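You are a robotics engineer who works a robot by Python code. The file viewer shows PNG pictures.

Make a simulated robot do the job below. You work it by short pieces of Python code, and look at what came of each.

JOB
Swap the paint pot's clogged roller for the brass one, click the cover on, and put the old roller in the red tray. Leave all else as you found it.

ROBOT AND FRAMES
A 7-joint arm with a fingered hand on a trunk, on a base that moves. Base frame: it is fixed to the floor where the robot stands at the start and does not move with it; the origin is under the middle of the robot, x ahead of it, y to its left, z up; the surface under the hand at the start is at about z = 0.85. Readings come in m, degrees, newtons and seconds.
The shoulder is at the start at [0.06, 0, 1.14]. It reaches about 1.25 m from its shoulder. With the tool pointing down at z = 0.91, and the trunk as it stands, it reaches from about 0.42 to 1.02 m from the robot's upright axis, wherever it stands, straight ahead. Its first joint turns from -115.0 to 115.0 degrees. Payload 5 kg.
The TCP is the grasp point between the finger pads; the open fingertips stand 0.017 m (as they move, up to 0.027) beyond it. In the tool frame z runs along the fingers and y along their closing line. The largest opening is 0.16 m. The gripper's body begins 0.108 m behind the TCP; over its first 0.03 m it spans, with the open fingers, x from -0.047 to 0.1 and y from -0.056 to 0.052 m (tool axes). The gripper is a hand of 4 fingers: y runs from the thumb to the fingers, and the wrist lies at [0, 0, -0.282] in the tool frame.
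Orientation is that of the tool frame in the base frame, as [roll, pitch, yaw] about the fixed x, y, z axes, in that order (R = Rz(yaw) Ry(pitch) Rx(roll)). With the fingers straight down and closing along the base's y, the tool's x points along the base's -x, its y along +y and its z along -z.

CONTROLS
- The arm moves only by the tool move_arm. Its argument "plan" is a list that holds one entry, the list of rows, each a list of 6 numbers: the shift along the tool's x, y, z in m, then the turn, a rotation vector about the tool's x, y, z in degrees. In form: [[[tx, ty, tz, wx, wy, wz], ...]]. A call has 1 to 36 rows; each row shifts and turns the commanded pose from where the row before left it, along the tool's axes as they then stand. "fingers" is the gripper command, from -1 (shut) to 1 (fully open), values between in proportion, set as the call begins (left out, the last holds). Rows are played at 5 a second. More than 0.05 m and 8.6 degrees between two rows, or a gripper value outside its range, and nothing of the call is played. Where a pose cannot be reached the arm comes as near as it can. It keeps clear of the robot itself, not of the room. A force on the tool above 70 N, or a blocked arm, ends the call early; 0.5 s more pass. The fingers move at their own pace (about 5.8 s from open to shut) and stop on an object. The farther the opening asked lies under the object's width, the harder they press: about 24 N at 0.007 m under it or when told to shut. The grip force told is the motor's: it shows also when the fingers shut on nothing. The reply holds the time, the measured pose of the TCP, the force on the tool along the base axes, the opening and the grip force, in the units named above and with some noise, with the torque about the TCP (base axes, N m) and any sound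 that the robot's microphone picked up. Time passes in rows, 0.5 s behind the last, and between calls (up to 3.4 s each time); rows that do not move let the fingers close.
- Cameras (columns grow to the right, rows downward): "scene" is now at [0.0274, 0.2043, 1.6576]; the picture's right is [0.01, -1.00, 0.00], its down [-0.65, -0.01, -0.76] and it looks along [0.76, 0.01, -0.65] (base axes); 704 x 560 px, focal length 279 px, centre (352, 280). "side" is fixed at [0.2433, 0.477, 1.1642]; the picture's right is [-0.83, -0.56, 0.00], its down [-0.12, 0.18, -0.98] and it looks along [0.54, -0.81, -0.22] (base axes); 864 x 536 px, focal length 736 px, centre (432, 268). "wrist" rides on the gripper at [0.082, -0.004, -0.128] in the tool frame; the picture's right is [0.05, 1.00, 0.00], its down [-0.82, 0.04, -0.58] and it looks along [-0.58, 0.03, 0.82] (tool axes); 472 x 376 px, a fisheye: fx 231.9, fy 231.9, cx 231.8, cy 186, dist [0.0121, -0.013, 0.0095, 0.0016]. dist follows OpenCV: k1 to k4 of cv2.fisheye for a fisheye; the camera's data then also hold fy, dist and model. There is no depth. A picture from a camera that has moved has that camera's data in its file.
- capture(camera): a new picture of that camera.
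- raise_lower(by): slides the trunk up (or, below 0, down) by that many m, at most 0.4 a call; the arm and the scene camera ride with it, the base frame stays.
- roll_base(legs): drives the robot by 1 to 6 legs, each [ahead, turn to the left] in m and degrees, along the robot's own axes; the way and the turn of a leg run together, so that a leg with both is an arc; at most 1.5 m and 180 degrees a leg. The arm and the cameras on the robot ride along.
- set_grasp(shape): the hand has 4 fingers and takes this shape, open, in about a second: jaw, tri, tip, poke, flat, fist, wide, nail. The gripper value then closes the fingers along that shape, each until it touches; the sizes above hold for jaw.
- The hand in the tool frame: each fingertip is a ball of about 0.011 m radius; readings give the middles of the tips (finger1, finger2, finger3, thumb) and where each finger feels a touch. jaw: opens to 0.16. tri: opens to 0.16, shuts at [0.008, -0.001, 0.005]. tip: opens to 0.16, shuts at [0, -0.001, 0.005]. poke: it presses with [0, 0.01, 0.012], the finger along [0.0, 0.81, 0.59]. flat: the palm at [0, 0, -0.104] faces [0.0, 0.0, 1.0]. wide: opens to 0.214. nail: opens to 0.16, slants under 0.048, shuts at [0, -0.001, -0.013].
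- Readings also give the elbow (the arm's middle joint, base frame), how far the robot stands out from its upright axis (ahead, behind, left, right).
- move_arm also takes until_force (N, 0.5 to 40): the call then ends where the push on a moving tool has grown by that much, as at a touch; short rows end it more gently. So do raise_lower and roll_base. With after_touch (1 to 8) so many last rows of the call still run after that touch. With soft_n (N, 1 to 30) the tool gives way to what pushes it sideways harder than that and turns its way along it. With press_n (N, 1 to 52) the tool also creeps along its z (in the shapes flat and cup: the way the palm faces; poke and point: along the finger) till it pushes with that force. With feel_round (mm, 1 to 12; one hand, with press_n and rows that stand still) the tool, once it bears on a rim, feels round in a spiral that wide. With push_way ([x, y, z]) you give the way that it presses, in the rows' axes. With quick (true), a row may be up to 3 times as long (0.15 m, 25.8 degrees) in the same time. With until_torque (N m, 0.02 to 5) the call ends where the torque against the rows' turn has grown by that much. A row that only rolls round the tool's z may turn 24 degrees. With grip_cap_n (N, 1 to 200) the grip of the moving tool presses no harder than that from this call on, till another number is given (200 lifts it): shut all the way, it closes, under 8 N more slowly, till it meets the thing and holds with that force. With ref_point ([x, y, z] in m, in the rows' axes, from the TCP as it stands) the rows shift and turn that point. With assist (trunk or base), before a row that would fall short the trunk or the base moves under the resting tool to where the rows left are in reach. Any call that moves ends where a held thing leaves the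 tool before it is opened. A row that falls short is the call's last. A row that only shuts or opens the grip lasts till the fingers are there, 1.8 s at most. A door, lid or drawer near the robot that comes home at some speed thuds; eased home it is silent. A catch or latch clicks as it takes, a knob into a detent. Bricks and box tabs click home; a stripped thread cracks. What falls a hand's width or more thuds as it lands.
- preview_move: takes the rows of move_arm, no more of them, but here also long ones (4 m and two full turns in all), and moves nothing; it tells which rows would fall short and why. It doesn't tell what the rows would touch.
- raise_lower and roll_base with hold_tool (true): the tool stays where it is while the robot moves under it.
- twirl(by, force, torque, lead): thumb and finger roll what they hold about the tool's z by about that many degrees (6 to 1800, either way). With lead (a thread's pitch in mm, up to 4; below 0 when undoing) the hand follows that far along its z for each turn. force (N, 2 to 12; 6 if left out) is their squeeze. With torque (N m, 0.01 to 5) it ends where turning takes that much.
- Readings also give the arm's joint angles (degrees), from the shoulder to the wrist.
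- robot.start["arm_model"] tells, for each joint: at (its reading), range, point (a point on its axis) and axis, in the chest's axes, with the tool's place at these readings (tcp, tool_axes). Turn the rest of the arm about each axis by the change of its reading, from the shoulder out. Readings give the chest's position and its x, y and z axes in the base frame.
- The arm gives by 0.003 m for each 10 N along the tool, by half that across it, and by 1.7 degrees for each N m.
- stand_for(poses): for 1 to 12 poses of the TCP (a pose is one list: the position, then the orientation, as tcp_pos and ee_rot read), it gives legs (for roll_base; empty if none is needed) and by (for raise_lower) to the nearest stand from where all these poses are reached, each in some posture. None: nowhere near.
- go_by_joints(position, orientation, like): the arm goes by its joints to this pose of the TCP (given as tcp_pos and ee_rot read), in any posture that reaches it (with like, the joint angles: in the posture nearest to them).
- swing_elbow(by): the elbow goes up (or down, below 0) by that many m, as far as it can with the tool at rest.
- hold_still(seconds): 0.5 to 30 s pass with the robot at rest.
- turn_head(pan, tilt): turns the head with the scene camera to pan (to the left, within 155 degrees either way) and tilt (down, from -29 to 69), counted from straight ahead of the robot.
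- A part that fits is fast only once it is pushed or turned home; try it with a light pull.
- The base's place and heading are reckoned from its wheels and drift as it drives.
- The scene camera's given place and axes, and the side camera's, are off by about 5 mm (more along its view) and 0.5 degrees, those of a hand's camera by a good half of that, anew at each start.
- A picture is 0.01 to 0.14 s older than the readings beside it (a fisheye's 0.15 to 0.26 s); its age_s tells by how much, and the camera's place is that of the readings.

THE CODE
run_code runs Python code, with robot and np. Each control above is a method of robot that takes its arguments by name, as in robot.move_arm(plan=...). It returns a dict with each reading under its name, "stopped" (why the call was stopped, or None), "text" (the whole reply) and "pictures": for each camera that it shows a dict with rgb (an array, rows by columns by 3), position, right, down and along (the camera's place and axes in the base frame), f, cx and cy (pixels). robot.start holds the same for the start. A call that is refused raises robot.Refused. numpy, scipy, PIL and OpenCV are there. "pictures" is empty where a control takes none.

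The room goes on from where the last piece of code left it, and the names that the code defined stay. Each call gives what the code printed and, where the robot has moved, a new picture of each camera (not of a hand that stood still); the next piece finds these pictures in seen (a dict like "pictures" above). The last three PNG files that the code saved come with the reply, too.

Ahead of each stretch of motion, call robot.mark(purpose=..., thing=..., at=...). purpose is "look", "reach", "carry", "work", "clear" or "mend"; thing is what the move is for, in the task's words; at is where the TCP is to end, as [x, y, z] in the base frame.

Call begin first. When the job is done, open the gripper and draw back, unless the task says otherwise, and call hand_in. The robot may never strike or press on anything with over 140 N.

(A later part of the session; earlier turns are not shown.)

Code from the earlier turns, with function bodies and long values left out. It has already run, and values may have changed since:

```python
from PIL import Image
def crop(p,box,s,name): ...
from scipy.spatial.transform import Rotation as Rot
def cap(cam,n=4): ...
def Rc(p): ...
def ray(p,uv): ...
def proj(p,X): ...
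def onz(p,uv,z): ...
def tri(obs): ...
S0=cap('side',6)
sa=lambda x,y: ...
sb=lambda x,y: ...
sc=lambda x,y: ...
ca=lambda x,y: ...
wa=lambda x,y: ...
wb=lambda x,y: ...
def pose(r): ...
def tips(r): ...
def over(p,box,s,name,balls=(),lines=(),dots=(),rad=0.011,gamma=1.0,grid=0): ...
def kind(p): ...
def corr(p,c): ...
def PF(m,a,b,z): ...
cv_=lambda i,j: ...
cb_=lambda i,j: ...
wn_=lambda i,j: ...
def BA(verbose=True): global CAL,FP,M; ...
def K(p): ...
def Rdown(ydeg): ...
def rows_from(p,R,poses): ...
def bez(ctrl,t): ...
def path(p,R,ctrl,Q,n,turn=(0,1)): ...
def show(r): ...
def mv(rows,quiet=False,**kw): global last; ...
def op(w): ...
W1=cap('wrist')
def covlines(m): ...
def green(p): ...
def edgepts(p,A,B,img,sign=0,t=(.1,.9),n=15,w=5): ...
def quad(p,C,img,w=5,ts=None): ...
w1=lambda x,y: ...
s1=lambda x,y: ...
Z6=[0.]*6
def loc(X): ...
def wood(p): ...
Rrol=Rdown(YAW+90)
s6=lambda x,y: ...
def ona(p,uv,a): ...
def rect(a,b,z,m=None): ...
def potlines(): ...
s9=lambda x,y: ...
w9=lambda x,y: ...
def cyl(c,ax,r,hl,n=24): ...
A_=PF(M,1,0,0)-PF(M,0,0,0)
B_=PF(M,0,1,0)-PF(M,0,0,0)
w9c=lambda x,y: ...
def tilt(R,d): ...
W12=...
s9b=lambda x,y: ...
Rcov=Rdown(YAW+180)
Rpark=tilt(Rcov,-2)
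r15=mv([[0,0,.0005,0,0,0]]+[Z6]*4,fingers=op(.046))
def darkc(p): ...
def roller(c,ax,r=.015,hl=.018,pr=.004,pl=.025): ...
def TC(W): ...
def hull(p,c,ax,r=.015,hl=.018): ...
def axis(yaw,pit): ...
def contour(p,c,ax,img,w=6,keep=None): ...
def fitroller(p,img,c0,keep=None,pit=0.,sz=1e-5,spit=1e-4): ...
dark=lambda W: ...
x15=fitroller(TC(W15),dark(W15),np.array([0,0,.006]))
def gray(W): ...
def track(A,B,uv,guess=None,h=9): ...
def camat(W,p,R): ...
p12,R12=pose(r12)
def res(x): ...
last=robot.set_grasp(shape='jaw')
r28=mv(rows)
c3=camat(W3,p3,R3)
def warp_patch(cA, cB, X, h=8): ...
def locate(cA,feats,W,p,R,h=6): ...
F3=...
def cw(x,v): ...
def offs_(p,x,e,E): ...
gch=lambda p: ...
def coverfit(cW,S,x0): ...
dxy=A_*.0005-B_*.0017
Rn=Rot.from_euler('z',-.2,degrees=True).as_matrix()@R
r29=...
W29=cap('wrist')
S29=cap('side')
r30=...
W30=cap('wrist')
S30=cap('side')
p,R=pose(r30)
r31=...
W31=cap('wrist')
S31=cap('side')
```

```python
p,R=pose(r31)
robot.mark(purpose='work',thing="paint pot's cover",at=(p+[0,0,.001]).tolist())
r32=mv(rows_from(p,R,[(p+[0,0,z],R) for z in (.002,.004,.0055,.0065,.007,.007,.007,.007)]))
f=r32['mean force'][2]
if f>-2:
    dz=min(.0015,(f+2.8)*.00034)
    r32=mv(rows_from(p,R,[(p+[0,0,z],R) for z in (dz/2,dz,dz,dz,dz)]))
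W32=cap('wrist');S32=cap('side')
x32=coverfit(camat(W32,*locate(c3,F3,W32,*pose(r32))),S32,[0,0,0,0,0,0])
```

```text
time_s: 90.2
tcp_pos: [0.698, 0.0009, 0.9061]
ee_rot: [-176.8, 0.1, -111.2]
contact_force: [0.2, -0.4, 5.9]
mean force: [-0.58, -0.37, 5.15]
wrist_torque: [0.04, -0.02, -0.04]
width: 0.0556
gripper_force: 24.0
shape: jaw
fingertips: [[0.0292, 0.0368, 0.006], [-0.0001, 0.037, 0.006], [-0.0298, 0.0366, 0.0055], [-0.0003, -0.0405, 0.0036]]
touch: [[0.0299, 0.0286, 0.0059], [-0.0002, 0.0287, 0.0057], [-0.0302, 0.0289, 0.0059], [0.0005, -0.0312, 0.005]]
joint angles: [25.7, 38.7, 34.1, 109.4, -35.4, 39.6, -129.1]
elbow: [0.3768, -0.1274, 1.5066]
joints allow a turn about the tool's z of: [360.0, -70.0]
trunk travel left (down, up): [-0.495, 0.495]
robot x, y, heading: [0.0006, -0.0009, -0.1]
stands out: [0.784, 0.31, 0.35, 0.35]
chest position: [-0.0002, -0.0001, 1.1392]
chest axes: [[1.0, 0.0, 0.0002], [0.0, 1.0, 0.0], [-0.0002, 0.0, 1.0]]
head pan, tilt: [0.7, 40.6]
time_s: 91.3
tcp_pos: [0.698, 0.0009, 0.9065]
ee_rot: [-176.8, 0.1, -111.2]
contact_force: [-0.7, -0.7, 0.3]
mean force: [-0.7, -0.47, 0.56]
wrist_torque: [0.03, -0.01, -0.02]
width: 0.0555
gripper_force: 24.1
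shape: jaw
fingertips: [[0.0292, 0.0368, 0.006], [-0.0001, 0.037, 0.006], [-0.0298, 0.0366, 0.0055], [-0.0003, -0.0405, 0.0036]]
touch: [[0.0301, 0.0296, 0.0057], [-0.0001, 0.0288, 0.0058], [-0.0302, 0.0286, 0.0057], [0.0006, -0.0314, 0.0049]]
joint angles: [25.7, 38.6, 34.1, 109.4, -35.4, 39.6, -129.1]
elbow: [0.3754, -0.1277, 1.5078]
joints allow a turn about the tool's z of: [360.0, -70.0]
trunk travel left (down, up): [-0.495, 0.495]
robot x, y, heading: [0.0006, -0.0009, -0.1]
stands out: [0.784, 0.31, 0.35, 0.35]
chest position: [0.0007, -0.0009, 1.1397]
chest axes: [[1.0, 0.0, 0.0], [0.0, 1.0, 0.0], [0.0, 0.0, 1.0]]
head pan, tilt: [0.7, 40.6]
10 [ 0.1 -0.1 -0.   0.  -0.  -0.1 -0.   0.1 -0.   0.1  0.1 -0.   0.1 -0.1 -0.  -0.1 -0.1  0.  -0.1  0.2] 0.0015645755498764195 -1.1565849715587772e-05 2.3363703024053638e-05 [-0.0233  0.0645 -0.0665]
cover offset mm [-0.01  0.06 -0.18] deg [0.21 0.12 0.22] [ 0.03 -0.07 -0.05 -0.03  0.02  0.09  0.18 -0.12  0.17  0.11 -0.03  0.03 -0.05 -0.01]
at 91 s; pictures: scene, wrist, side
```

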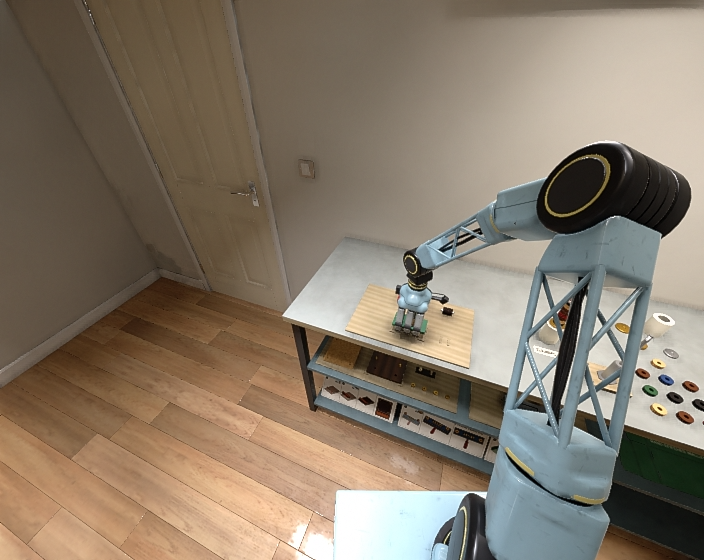

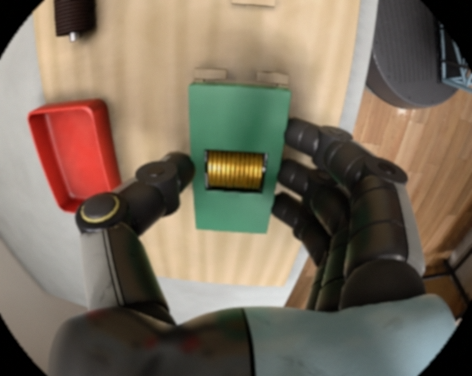

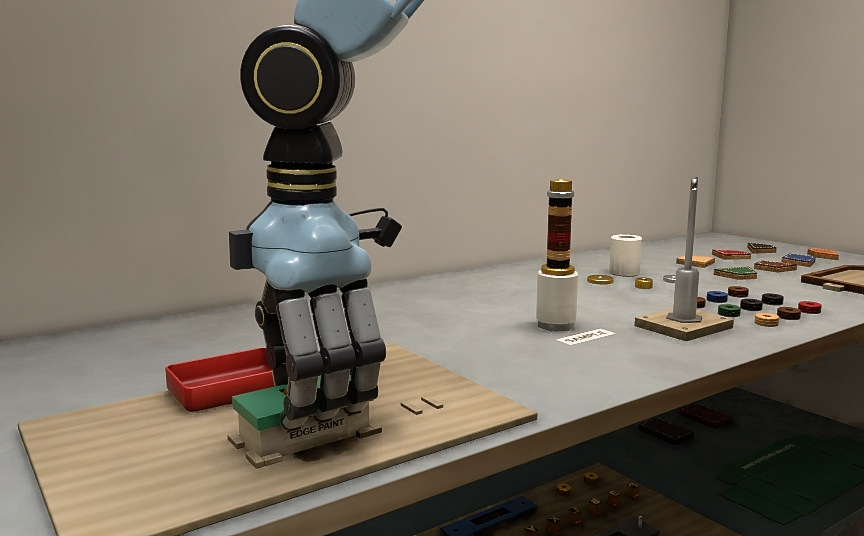

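```python
r33=mv(rows_from(p,R,[(p+[0,0,z],R) for z in (.0007,.0013,.0013,.0013,.0013)]))
W33=cap('wrist');S33=cap('side')
x33=coverfit(camat(W33,*locate(c3,F3,W33,*pose(r33))),S33,[0,0,0,0,0,0])
```

```text
time_s: 92.4
tcp_pos: [0.6987, -0.0001, 0.906]
ee_rot: [-176.8, 0.1, -111.2]
contact_force: [-0.5, 0.2, -2.0]
mean force: [-0.65, -0.4, -1.97]
wrist_torque: [-0.02, -0.05, -0.03]
width: 0.0555
gripper_force: 23.9
shape: jaw
fingertips: [[0.0292, 0.0368, 0.006], [-0.0001, 0.037, 0.006], [-0.0298, 0.0366, 0.0055], [-0.0003, -0.0405, 0.0036]]
touch: [[0.0298, 0.0294, 0.0054], [-0.0001, 0.0288, 0.0062], [-0.0297, 0.0296, 0.0061], [0.0001, -0.0309, 0.0051]]
joint angles: [25.7, 38.6, 34.1, 109.4, -35.4, 39.6, -129.1]
elbow: [0.375, -0.1253, 1.5081]
joints allow a turn about the tool's z of: [360.0, -70.0]
trunk travel left (down, up): [-0.495, 0.495]
robot x, y, heading: [0.0006, -0.0009, -0.1]
stands out: [0.784, 0.31, 0.35, 0.35]
chest position: [0.0008, -0.0009, 1.1397]
chest axes: [[1.0, 0.0, -0.0002], [0.0, 1.0, 0.0], [0.0002, 0.0, 1.0]]
head pan, tilt: [0.7, 40.6]
10 [-0.  -0.  -0.1 -0.1  0.3 -0.1  0.   0.2 -0.1  0.2  0.  -0.   0.1 -0.1 -0.  -0.1 -0.1 -0.  -0.1  0.2] 0.0005023991987053682 0.0006768843793790112 0.0007436898948014931 [ 0.0211  0.1021 -0.0794]
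cover offset mm [-0.05  0.03 -0.18] deg [0.2  0.15 0.2 ] [ 0.05 -0.11 -0.05 -0.07  0.08  0.09  0.26 -0.15  0.19  0.11 -0.07  0.05 -0.07  0.05]
at 92 s; pictures: scene, wrist, side
```

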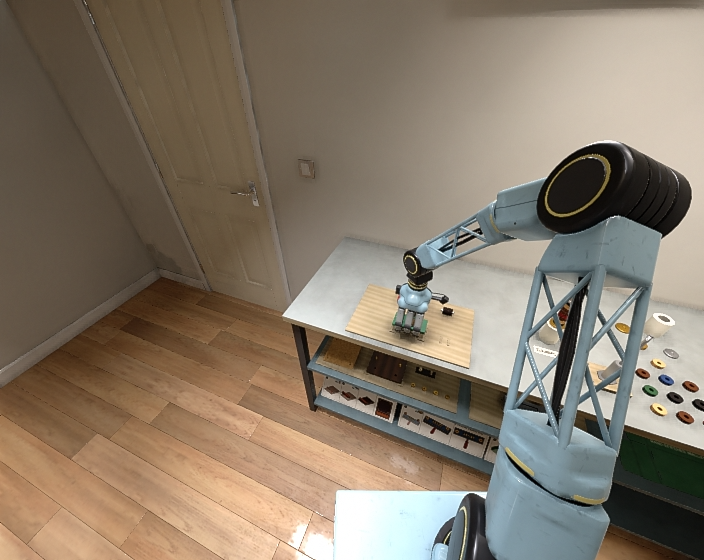

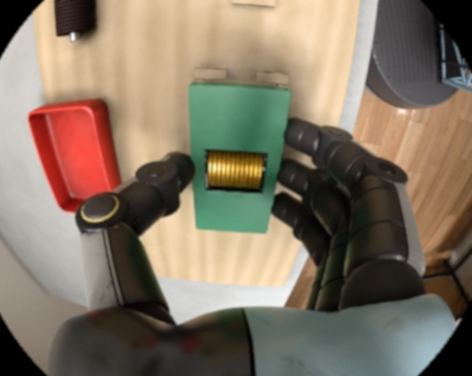

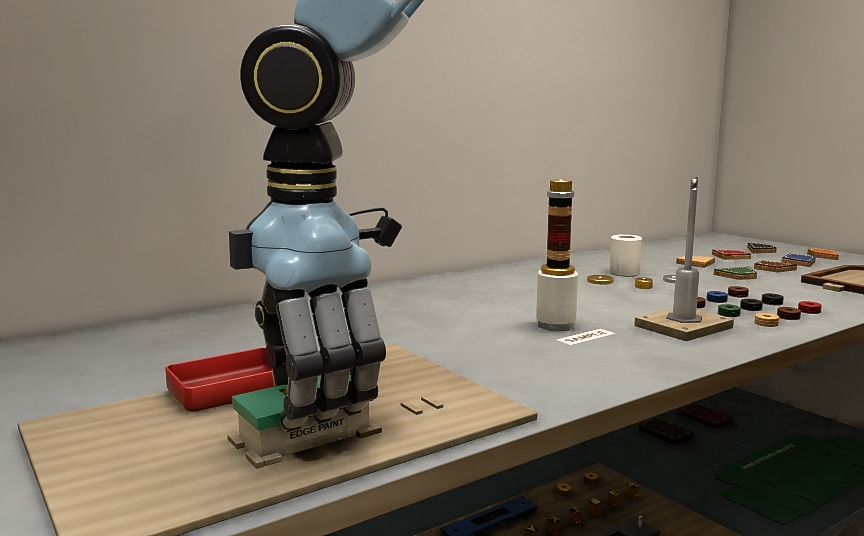

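```python
UP=PF(M,.015,-.015,.965)
robot.mark(purpose='clear',thing="paint pot's cover",at=UP.tolist())
r34=mv([[0,0,.001,0,0,0]]+[Z6]*4,fingers=op(.09))
assert r34['width']>.08
p,R=pose(last)
r35=mv(path(p,R,[p+[0,0,.03],p+[0,0,.048],UP],Rcov,8,turn=(.3,1)),quiet=True); print(r35['text'][-60:])
p15,R15=pose(r15); OC=p15+R15@x15[:3]; OC[2]=.873
GD=OC-Rpark@np.array([-.0005,0,.0062])
robot.mark(purpose='reach',thing='old roller',at=GD.tolist())
last=robot.set_grasp(shape='tip')
p,R=pose(last); PD=GD+[0,0,.036]
r36=mv(path(p,R,[PF(M,.06,-.06,.985),PD+[0,0,.07],PD],Rpark,20,turn=(0,.7)),fingers=op(.046))
W36=cap('wrist');S36=cap('side')
p,R=pose(r36)
x36=fitroller(TC(W36),dark(W36),R.T@(OC-p)); print(R.T@(OC-p))
over(TC(W36),(180,100,300,200),8,'a.png',lines=roller(x36[:3],axis(*x36[3:5])),balls=np.array(r36['fingertips']))
over(K(S36),(200,300,420,490),5,'b.png',gamma=.7)
```

```text
time_s: 93.9
tcp_pos: [0.6988, -0.0001, 0.9059]
ee_rot: [-177.0, 0.2, -111.2]
contact_force: [-0.1, -0.9, -0.6]
mean force: [-0.22, 0.26, 0.14]
wrist_torque: [0.02, 0.0, 0.01]
width: 0.0873
gripper_force: 0.0
shape: jaw
fingertips: [[0.0303, 0.0543, 0.0051], [-0.001, 0.0554, 0.0065], [-0.0305, 0.0541, 0.0053], [0.0005, -0.0574, 0.0037]]
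joint angles: [25.7, 38.6, 34.1, 109.3, -35.3, 39.7, -129.1]
elbow: [0.3771, -0.1282, 1.5082]
joints allow a turn about the tool's z of: [360.0, -70.0]
trunk travel left (down, up): [-0.495, 0.495]
robot x, y, heading: [0.0006, -0.0009, -0.1]
stands out: [0.79, 0.31, 0.35, 0.35]
chest position: [0.0007, -0.0009, 1.1397]
chest axes: [[1.0, 0.0, -0.0001], [0.0, 1.0, 0.0], [0.0001, 0.0, 1.0]]
head pan, tilt: [0.7, 40.6]
-0.0001], [0.0001, 0.0001, 1.0]]
head pan, tilt: [0.7, 40.6]
time_s: 101.3
tcp_pos: [0.7776, -0.1619, 0.9149]
ee_rot: [178.2, -0.1, -111.4]
contact_force: [0.0, 0.3, -0.2]
wrist_torque: [-0.04, -0.01, -0.01]
width: 0.0465
gripper_force: 0.0
shape: tip
fingertips: [[0.0298, 0.1251, -0.0144], [0.0001, 0.0328, 0.0062], [-0.0301, 0.1252, -0.0146], [0.0, -0.0351, 0.004]]
joint angles: [35.9, 48.5, 35.3, 89.0, -31.6, 54.7, -149.0]
elbow: [0.3968, -0.2162, 1.4428]
joints allow a turn about the tool's z of: [360.0, -40.0]
trunk travel left (down, up): [-0.495, 0.495]
robot x, y, heading: [0.0006, -0.0009, -0.1]
stands out: [0.864, 0.31, 0.35, 0.35]
chest position: [0.0007, -0.001, 1.1397]
chest axes: [[1.0, 0.0, -0.0001], [0.0, 1.0, 0.0001], [0.0001, -0.0001, 1.0]]
head pan, tilt: [0.7, 40.6]
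c [-0.0029 -0.0022  0.0419] yaw,pitch [-0.4174  0.    ] dil -0.91 rms 0.36 106
[-0.0028 -0.0008  0.0419]
at 101 s; pictures: scene, wrist, side, a.png, b.png
```

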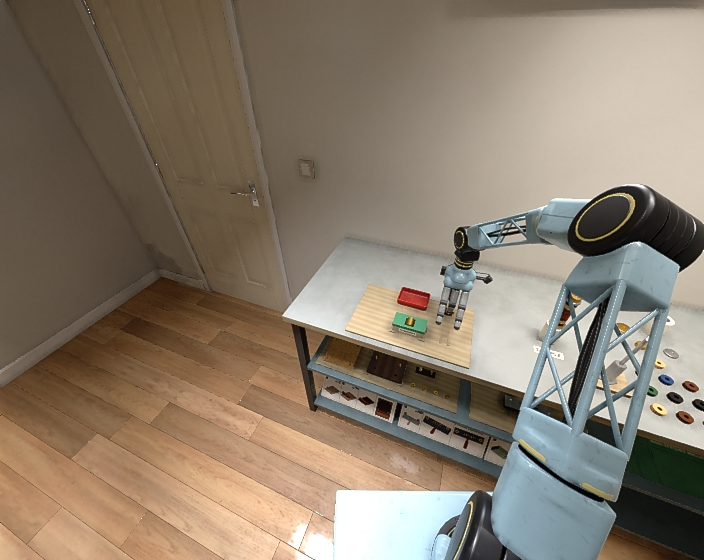

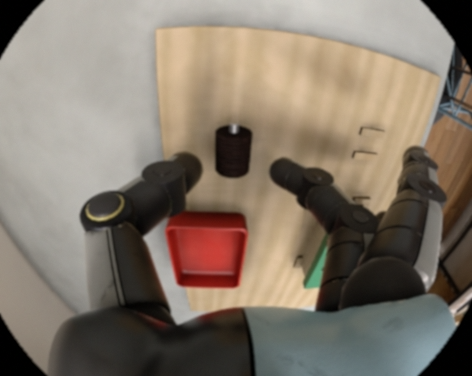

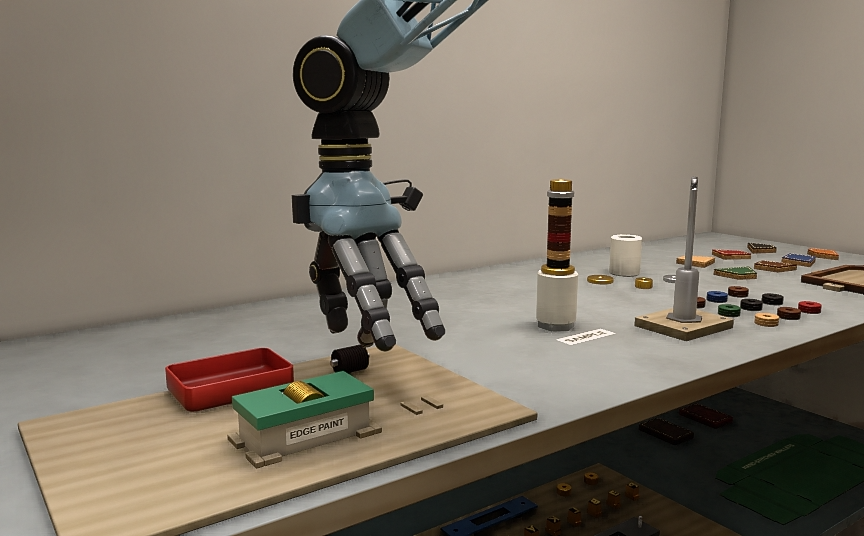

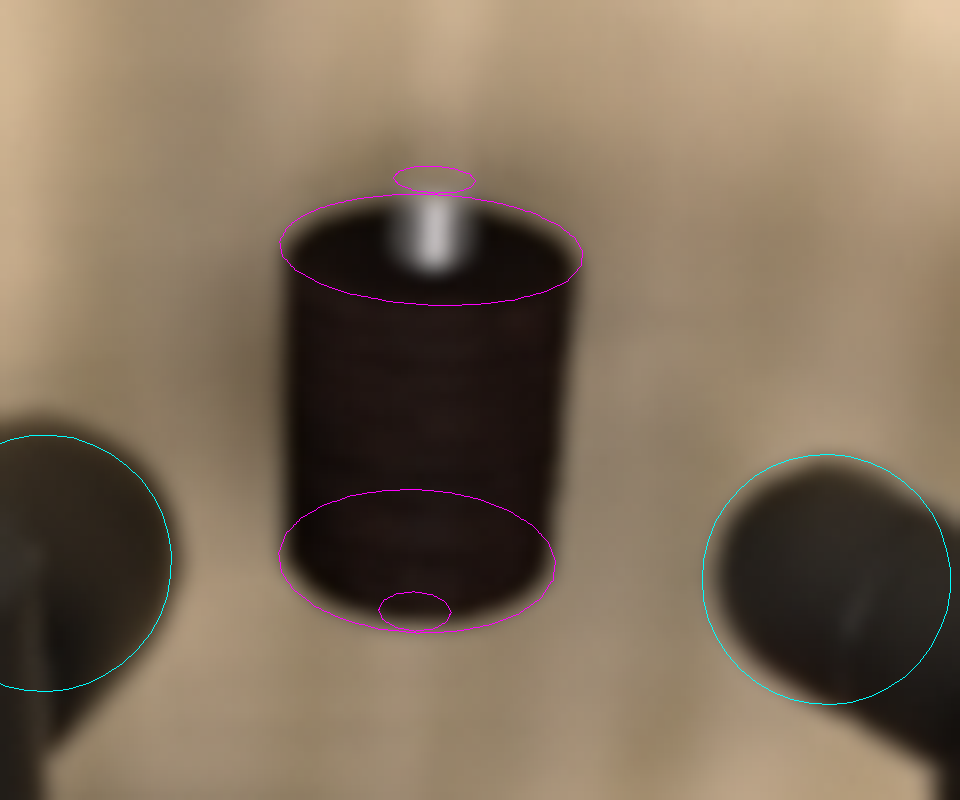

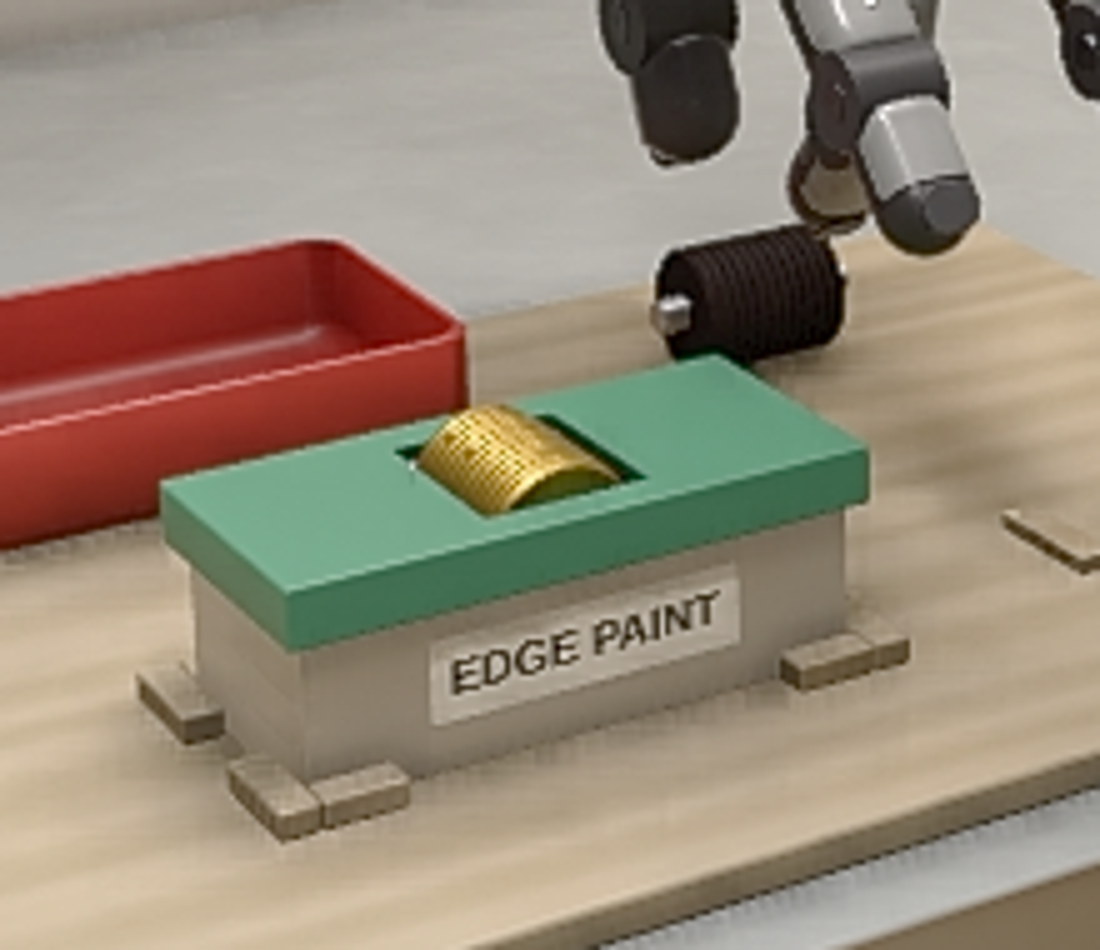

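```python
p,R=pose(r36)
GD=p+R@(x36[:3]-[-.0005,.0005,.0062])
robot.mark(purpose='reach',thing='old roller',at=GD.tolist())
r37=mv(path(p,R,[GD+[0,0,.02],GD],R,10),fingers=op(.041),until_force=4,quiet=True); print(r37['tcp_pos'],r37['contact_force'],r37['stopped'])
W37=cap('wrist'); x37=fitroller(TC(W37),dark(W37),np.array([0,0,.0062]))
assert abs(x37[0])<.0025 and abs(x37[1])<.003
r38=mv([Z6]*4,fingers=op(.018),grip_cap_n=14)
W38=cap('wrist');S38=cap('side')
Mt=dict(M); c=PF(M,.155,.015,0); Mt.update(x=c[0],y=c[1])
TL=rect(.04,.06,.885,Mt)+rect(.04,.06,.858,Mt)
over(K(S38),(150,330,310,425),7,'a.png',lines=TL)
over(camat(W12,p12,R12),(170,210,310,300),7,'b.png',lines=TL)
over(K(W1),(35,70,150,205),7,'c.png',lines=TL)
```

```text
[0.7792, -0.1598, 0.8789] [0.3, -0.1, -0.4] None
c [-0.0005  0.0005  0.0062] yaw,pitch [-0.2316 -0.    ] dil -0.86 rms 0.65 129
time_s: 105.6
tcp_pos: [0.7791, -0.1596, 0.8784]
ee_rot: [178.3, 0.0, -111.4]
contact_force: [-1.1, 0.7, -0.7]
mean force: [0.09, 0.06, 0.05]
wrist_torque: [-0.04, -0.01, -0.01]
width: 0.0258
gripper_force: 14.4
shape: tip
fingertips: [[0.0292, 0.1012, 0.0025], [-0.0011, 0.022, 0.0062], [-0.0301, 0.0985, 0.0034], [-0.0001, -0.0253, 0.0039]]
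touch: [-, [-0.0012, 0.0148, 0.0058], -, [-0.0001, -0.0146, 0.0037]]
joint angles: [34.8, 51.1, 33.9, 88.9, -33.0, 52.1, -148.0]
elbow: [0.4117, -0.2131, 1.4236]
joints allow a turn about the tool's z of: [360.0, -40.0]
trunk travel left (down, up): [-0.495, 0.495]
robot x, y, heading: [0.0006, -0.0009, -0.1]
stands out: [0.861, 0.31, 0.35, 0.35]
chest position: [0.0007, -0.001, 1.1397]
chest axes: [[1.0, 0.0, -0.0001], [0.0, 1.0, 0.0], [0.0001, 0.0, 1.0]]
head pan, tilt: [0.7, 40.6]
at 106 s; pictures: scene, wrist, side, a.png, b.png, c.png
```

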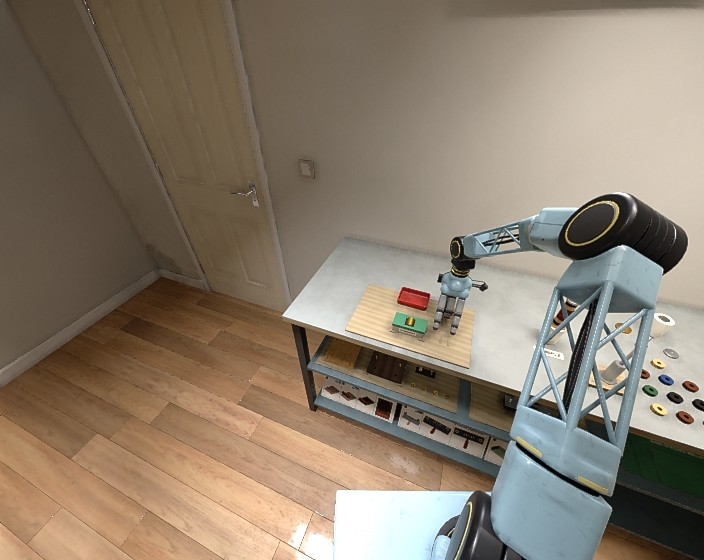

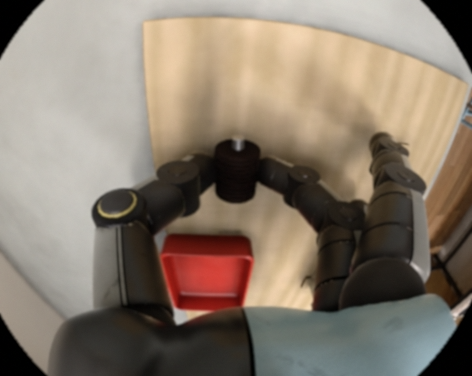

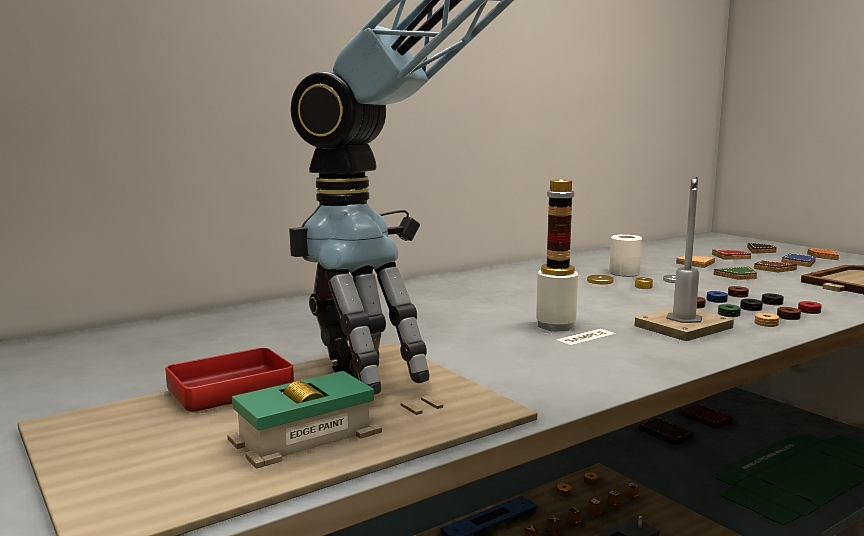

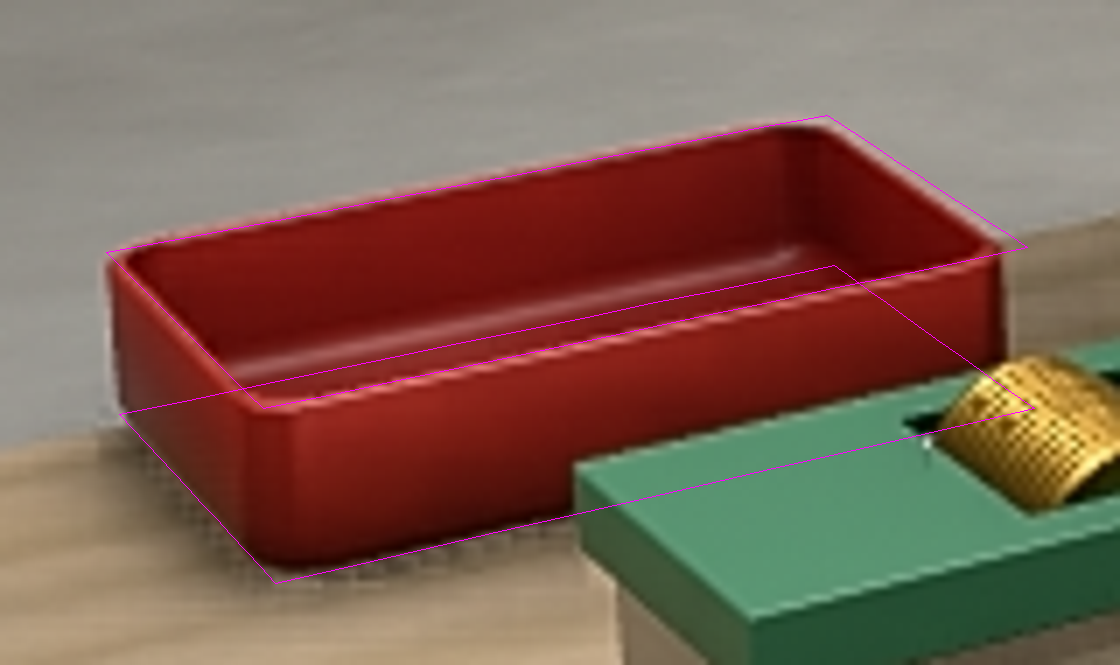

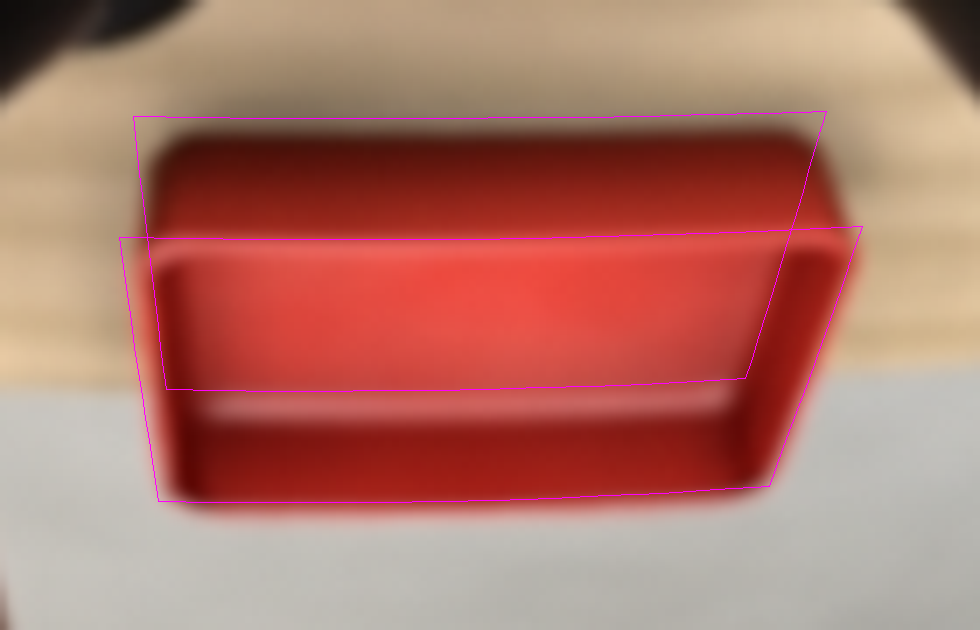

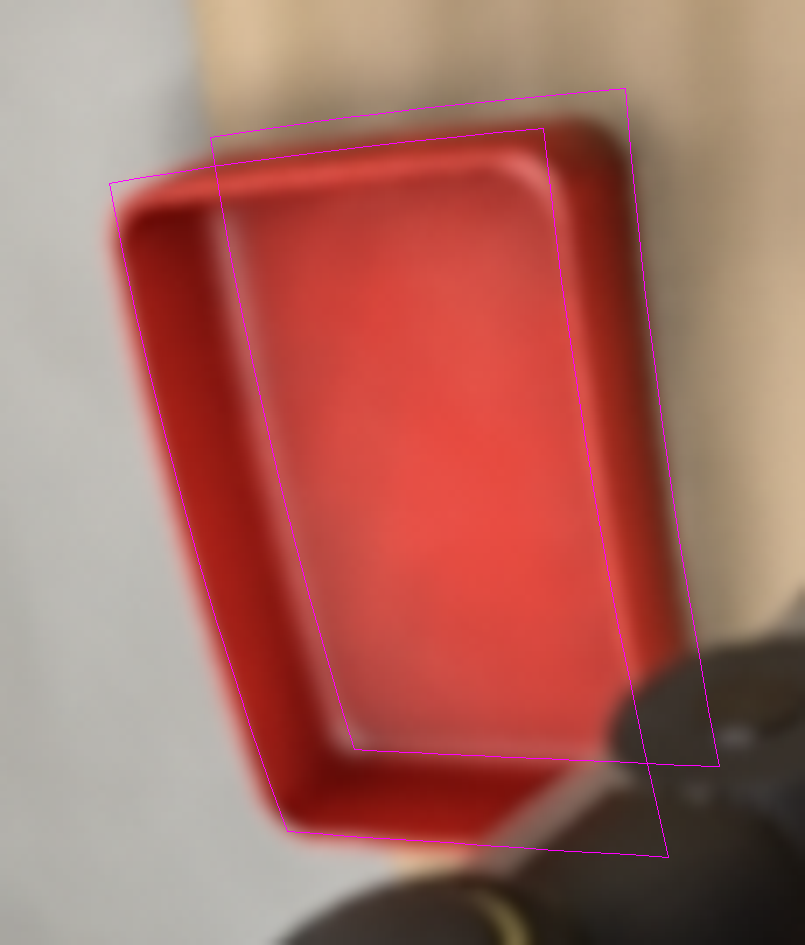

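```python
Rt=tilt(Rrol,-2); GT=PF(M,.155,.0165,.876)-Rt@np.array([0,0,.0062]); PT=GT+[0,0,.009]
p,R=pose(r38)
rows=path(p,R,[p+[0,0,.07],p+[0,0,.11],PT+[0,0,.10],PT+[0,0,.06],PT],Rt,26,turn=(.13,.8))
q,Q=p.copy(),R.copy(); dm=1;dt=1
for row in rows:
    q=q+Q@row[:3]; Q=Q@Rot.from_rotvec(np.radians(row[3:])).as_matrix()
    for x in (-.03,.03):
        l=loc(q+Q@[x,.098,.004]); dm=min(dm,np.linalg.norm(np.maximum([abs(l[0])-.03,abs(l[1])-.059,l[2]-.907],0))); dt=min(dt,np.linalg.norm(np.maximum([abs(l[0]-.155)-.043,abs(l[1]-.017)-.06,l[2]-.886],0)))
print(dm,dt,np.abs(rows).max(0)); assert dm>.025 and dt>.025
print(robot.preview_move(plan=[rows])['text'])
robot.mark(purpose='carry',thing='old roller',at=GT.tolist())
r39=mv(rows,quiet=True); print(loc(pose(r39)[0]),r39['contact_force'],r39['stopped'],r39['width'])
if r39['stopped'] is None and r39['width']>.022:
    p,R=pose(last)
    r40=mv([list(R.T@[0,0,-z])+[0,0,0] for z in [.002]*3+[.001]*9],until_force=3.5)
W40=cap('wrist');S40=cap('side')
over(K(S40),(110,300,320,425),6,'a.png',gamma=.7)
over(K(W40),(120,90,350,250),5,'b.png',gamma=.7)
```

```text
0.022086394494572944 0.037647924222155876 [0.0122 0.011  0.0114 0.0202 0.2493 7.7196]
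Traceback (most recent call last):
  File "code41", line 10, in <module>
    print(dm,dt,np.abs(rows).max(0)); assert dm>.025 and dt>.025
                                             ^^^^^^^^^^^^^^^^^^^
AssertionError
at 106 s; pictures: none, as the robot has not moved
```

```python
p,R=pose(r38)
rows=path(p,R,[p+[0,0,.05],p+[0,0,.085],p+[0,0,.11],PT+[0,0,.10],PT+[0,0,.06],PT],Rt,28,turn=(.21,.83))
q,Q=p.copy(),R.copy(); dm=1;dt=1
for row in rows:
    q=q+Q@row[:3]; Q=Q@Rot.from_rotvec(np.radians(row[3:])).as_matrix()
    for x in (-.03,.03):
        l=loc(q+Q@[x,.1,.004]); dm=min(dm,np.linalg.norm(np.maximum([abs(l[0])-.03,abs(l[1])-.059,l[2]-.907],0))); dt=min(dt,np.linalg.norm(np.maximum([abs(l[0]-.155)-.043,abs(l[1]-.017)-.06,l[2]-.886],0)))
    l=loc(q); assert not(-.1<l[1]<.012 and l[2]<.918),l
print(dm,dt,np.abs(rows).max(0)); assert dm>.025 and dt>.025
robot.mark(purpose='carry',thing='old roller',at=GT.tolist())
r39=mv(rows,quiet=True); print(loc(pose(r39)[0]),r39['contact_force'],r39['stopped'],r39['width'])
if r39['stopped'] is None and r39['width']>.022:
    p,R=pose(last)
    r40=mv([list(R.T@[0,0,-z])+[0,0,0] for z in [.002]*3+[.001]*9],until_force=3.5)
W40=cap('wrist');S40=cap('side')
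over(K(S40),(110,300,320,425),6,'a.png',gamma=.7)
over(K(W40),(120,90,350,250),5,'b.png',gamma=.7)
```

```text
0.030442993514904874 0.03964056029008377 [0.0128 0.0092 0.0113 0.0203 0.2507 7.7631]
[0.1564 0.0158 0.8924] [0.0, 0.1, -2.2] None 0.0258
time_s: 113.8
tcp_pos: [0.8512, -0.0422, 0.882]
ee_rot: [177.9, -0.3, 158.6]
contact_force: [-1.0, -0.2, -0.6]
wrist_torque: [-0.02, -0.01, 0.01]
width: 0.0258
gripper_force: 14.4
shape: tip
fingertips: [[0.0301, 0.0985, 0.0029], [-0.0011, 0.022, 0.0062], [-0.0297, 0.0951, 0.0039], [-0.0002, -0.0245, 0.0033]]
touch: [-, [0.0002, 0.015, 0.0066], -, [-0.0004, -0.0148, 0.0042]]
joint angles: [13.3, 50.9, 15.4, 80.1, -12.7, 50.3, -63.9]
elbow: [0.4659, -0.0815, 1.4203]
joints allow a turn about the tool's z of: [280.0, -130.0]
trunk travel left (down, up): [-0.495, 0.495]
robot x, y, heading: [0.0006, -0.0009, -0.1]
stands out: [0.929, 0.31, 0.35, 0.35]
chest position: [0.0008, -0.0009, 1.1397]
chest axes: [[1.0, 0.0, -0.0002], [0.0, 1.0, 0.0], [0.0002, 0.0, 1.0]]
head pan, tilt: [0.7, 40.6]
stopped in row 9: the force on the tool changed by as much as was asked; the commanded pose now lies on the row's line, as far along as the tool got
at 114 s; pictures: scene, wrist, side, a.png, b.png
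```

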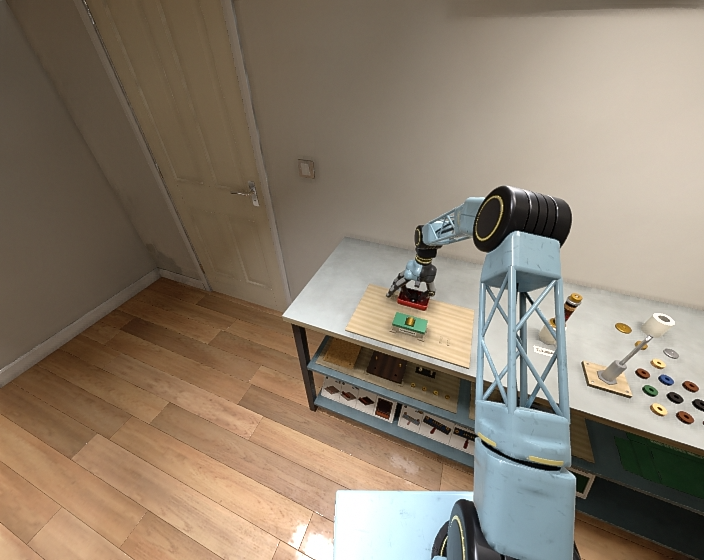

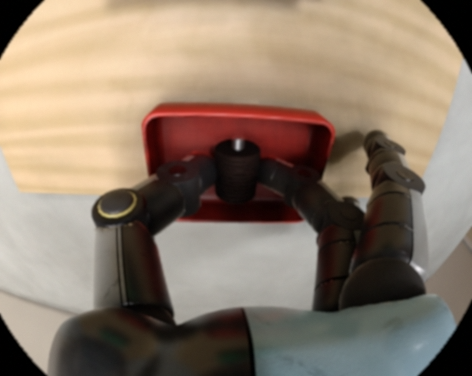

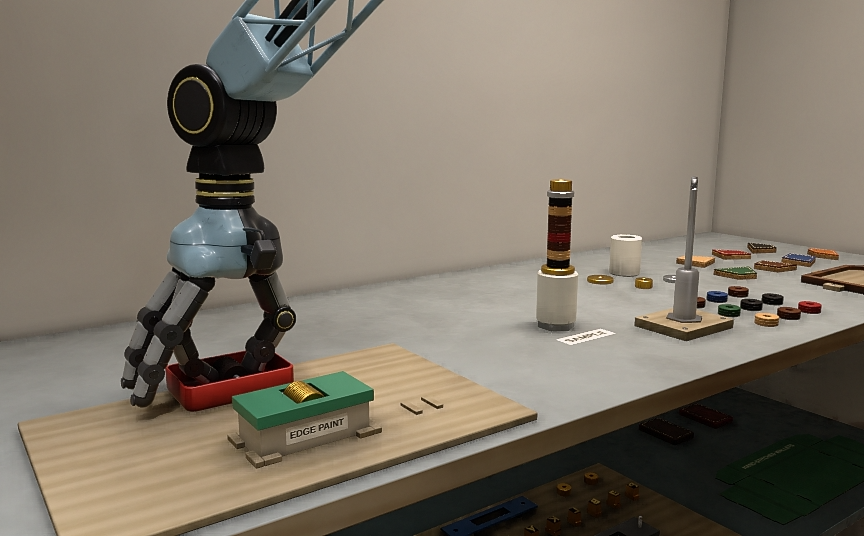

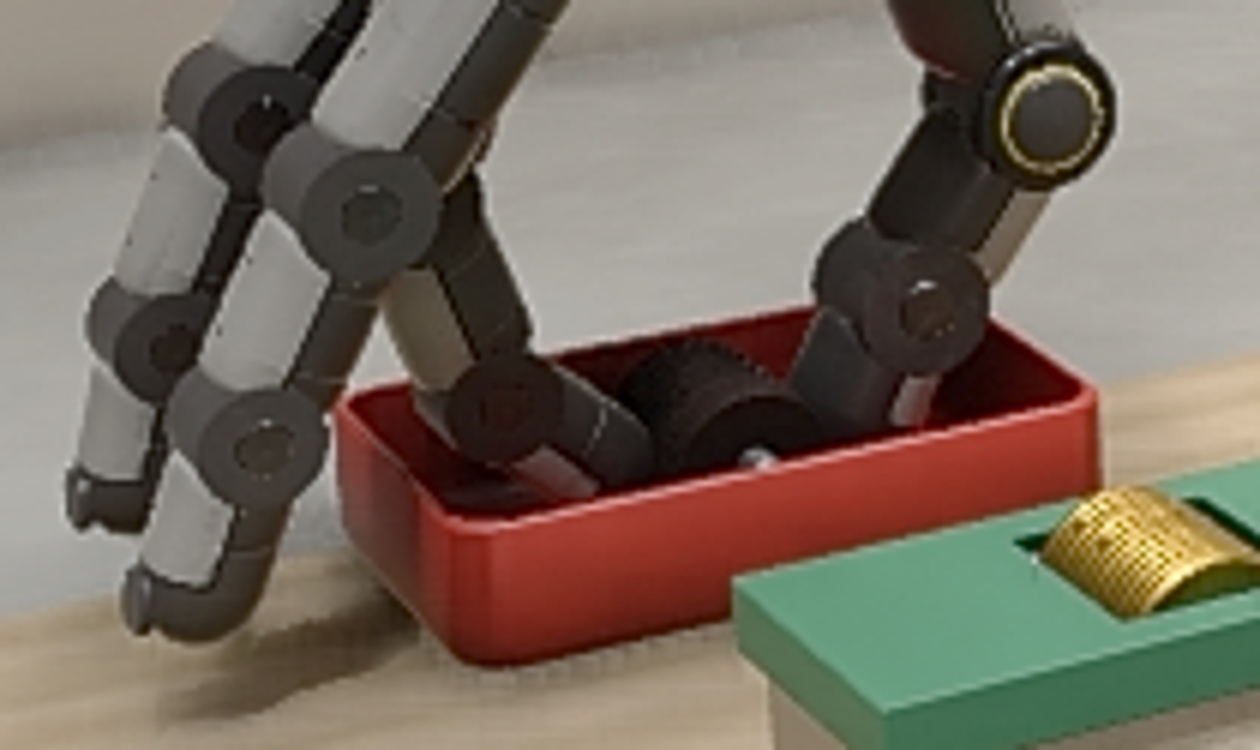

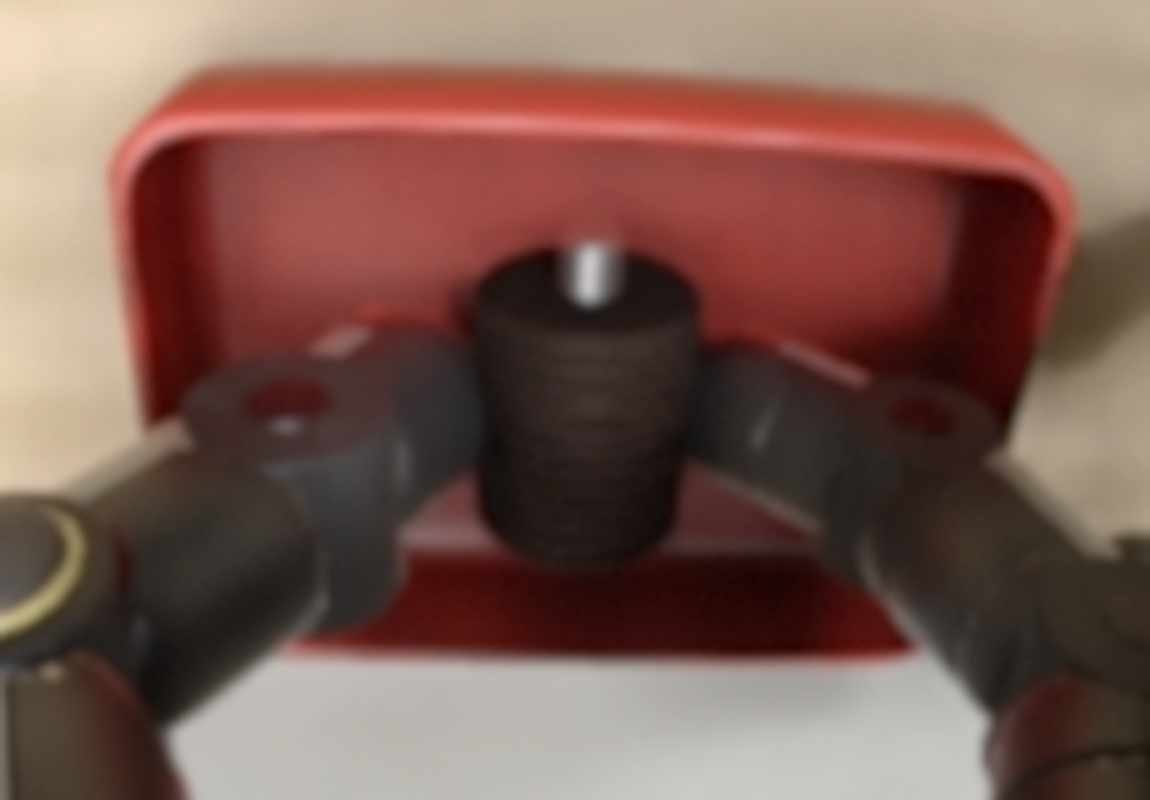

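```python
END=np.array([.74,-.10,1.06])
robot.mark(purpose='clear',thing='old roller',at=END.tolist())
r41=mv([Z6]*3,fingers=op(.038),quiet=True); print(r41['width'],r41.get('touch'))
assert r41['width']>.034
p,R=pose(last)
rows=path(p,R,[p+[0,0,.07],p+[0,0,.12],p+[0,0,.15],END],Rrol,24,turn=(.4,1))
r42=mv(rows[:7],quiet=True); print(r42['tcp_pos'],r42['stopped'])
r43=mv(rows[7:],fingers=1.0,grip_cap_n=200)
W43=cap('wrist');S43=cap('side',6)
crop(S43,(150,330,450,490),4.5,'a.png')
d=np.abs(S43['rgb'].astype(float)-S0['rgb'].astype(float)).max(2); Image.fromarray(np.clip(d*4,0,255).astype(np.uint8)).resize((1296,804)).save('b.png')
```

```text
0.0396 [None, None, None, [-0.0038, -0.038, 0.0188]]
[0.8509, -0.041, 0.9352] None
time_s: 121.3
tcp_pos: [0.7407, -0.0997, 1.0602]
ee_rot: [179.9, -0.1, 158.8]
contact_force: [-0.3, 0.6, 0.0]
wrist_torque: [-0.01, 0.01, 0.03]
width: 0.1596
gripper_force: 0.2
shape: tip
fingertips: [[0.0298, 0.1247, -0.0148], [-0.0004, 0.0904, 0.006], [-0.0307, 0.1246, -0.0154], [0.0001, -0.0938, 0.0038]]
joint angles: [20.9, 29.6, 17.2, 94.4, -9.8, 57.6, -69.2]
elbow: [0.3264, -0.0866, 1.5528]
joints allow a turn about the tool's z of: [290.0, -140.0]
trunk travel left (down, up): [-0.495, 0.495]
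robot x, y, heading: [0.0006, -0.0009, -0.1]
stands out: [0.828, 0.31, 0.35, 0.35]
chest position: [0.0006, -0.0009, 1.1397]
chest axes: [[1.0, 0.0, 0.0], [0.0, 1.0, 0.0], [0.0, 0.0, 1.0]]
head pan, tilt: [0.7, 40.6]
at 121 s; pictures: scene, wrist, side, a.png, b.png
```

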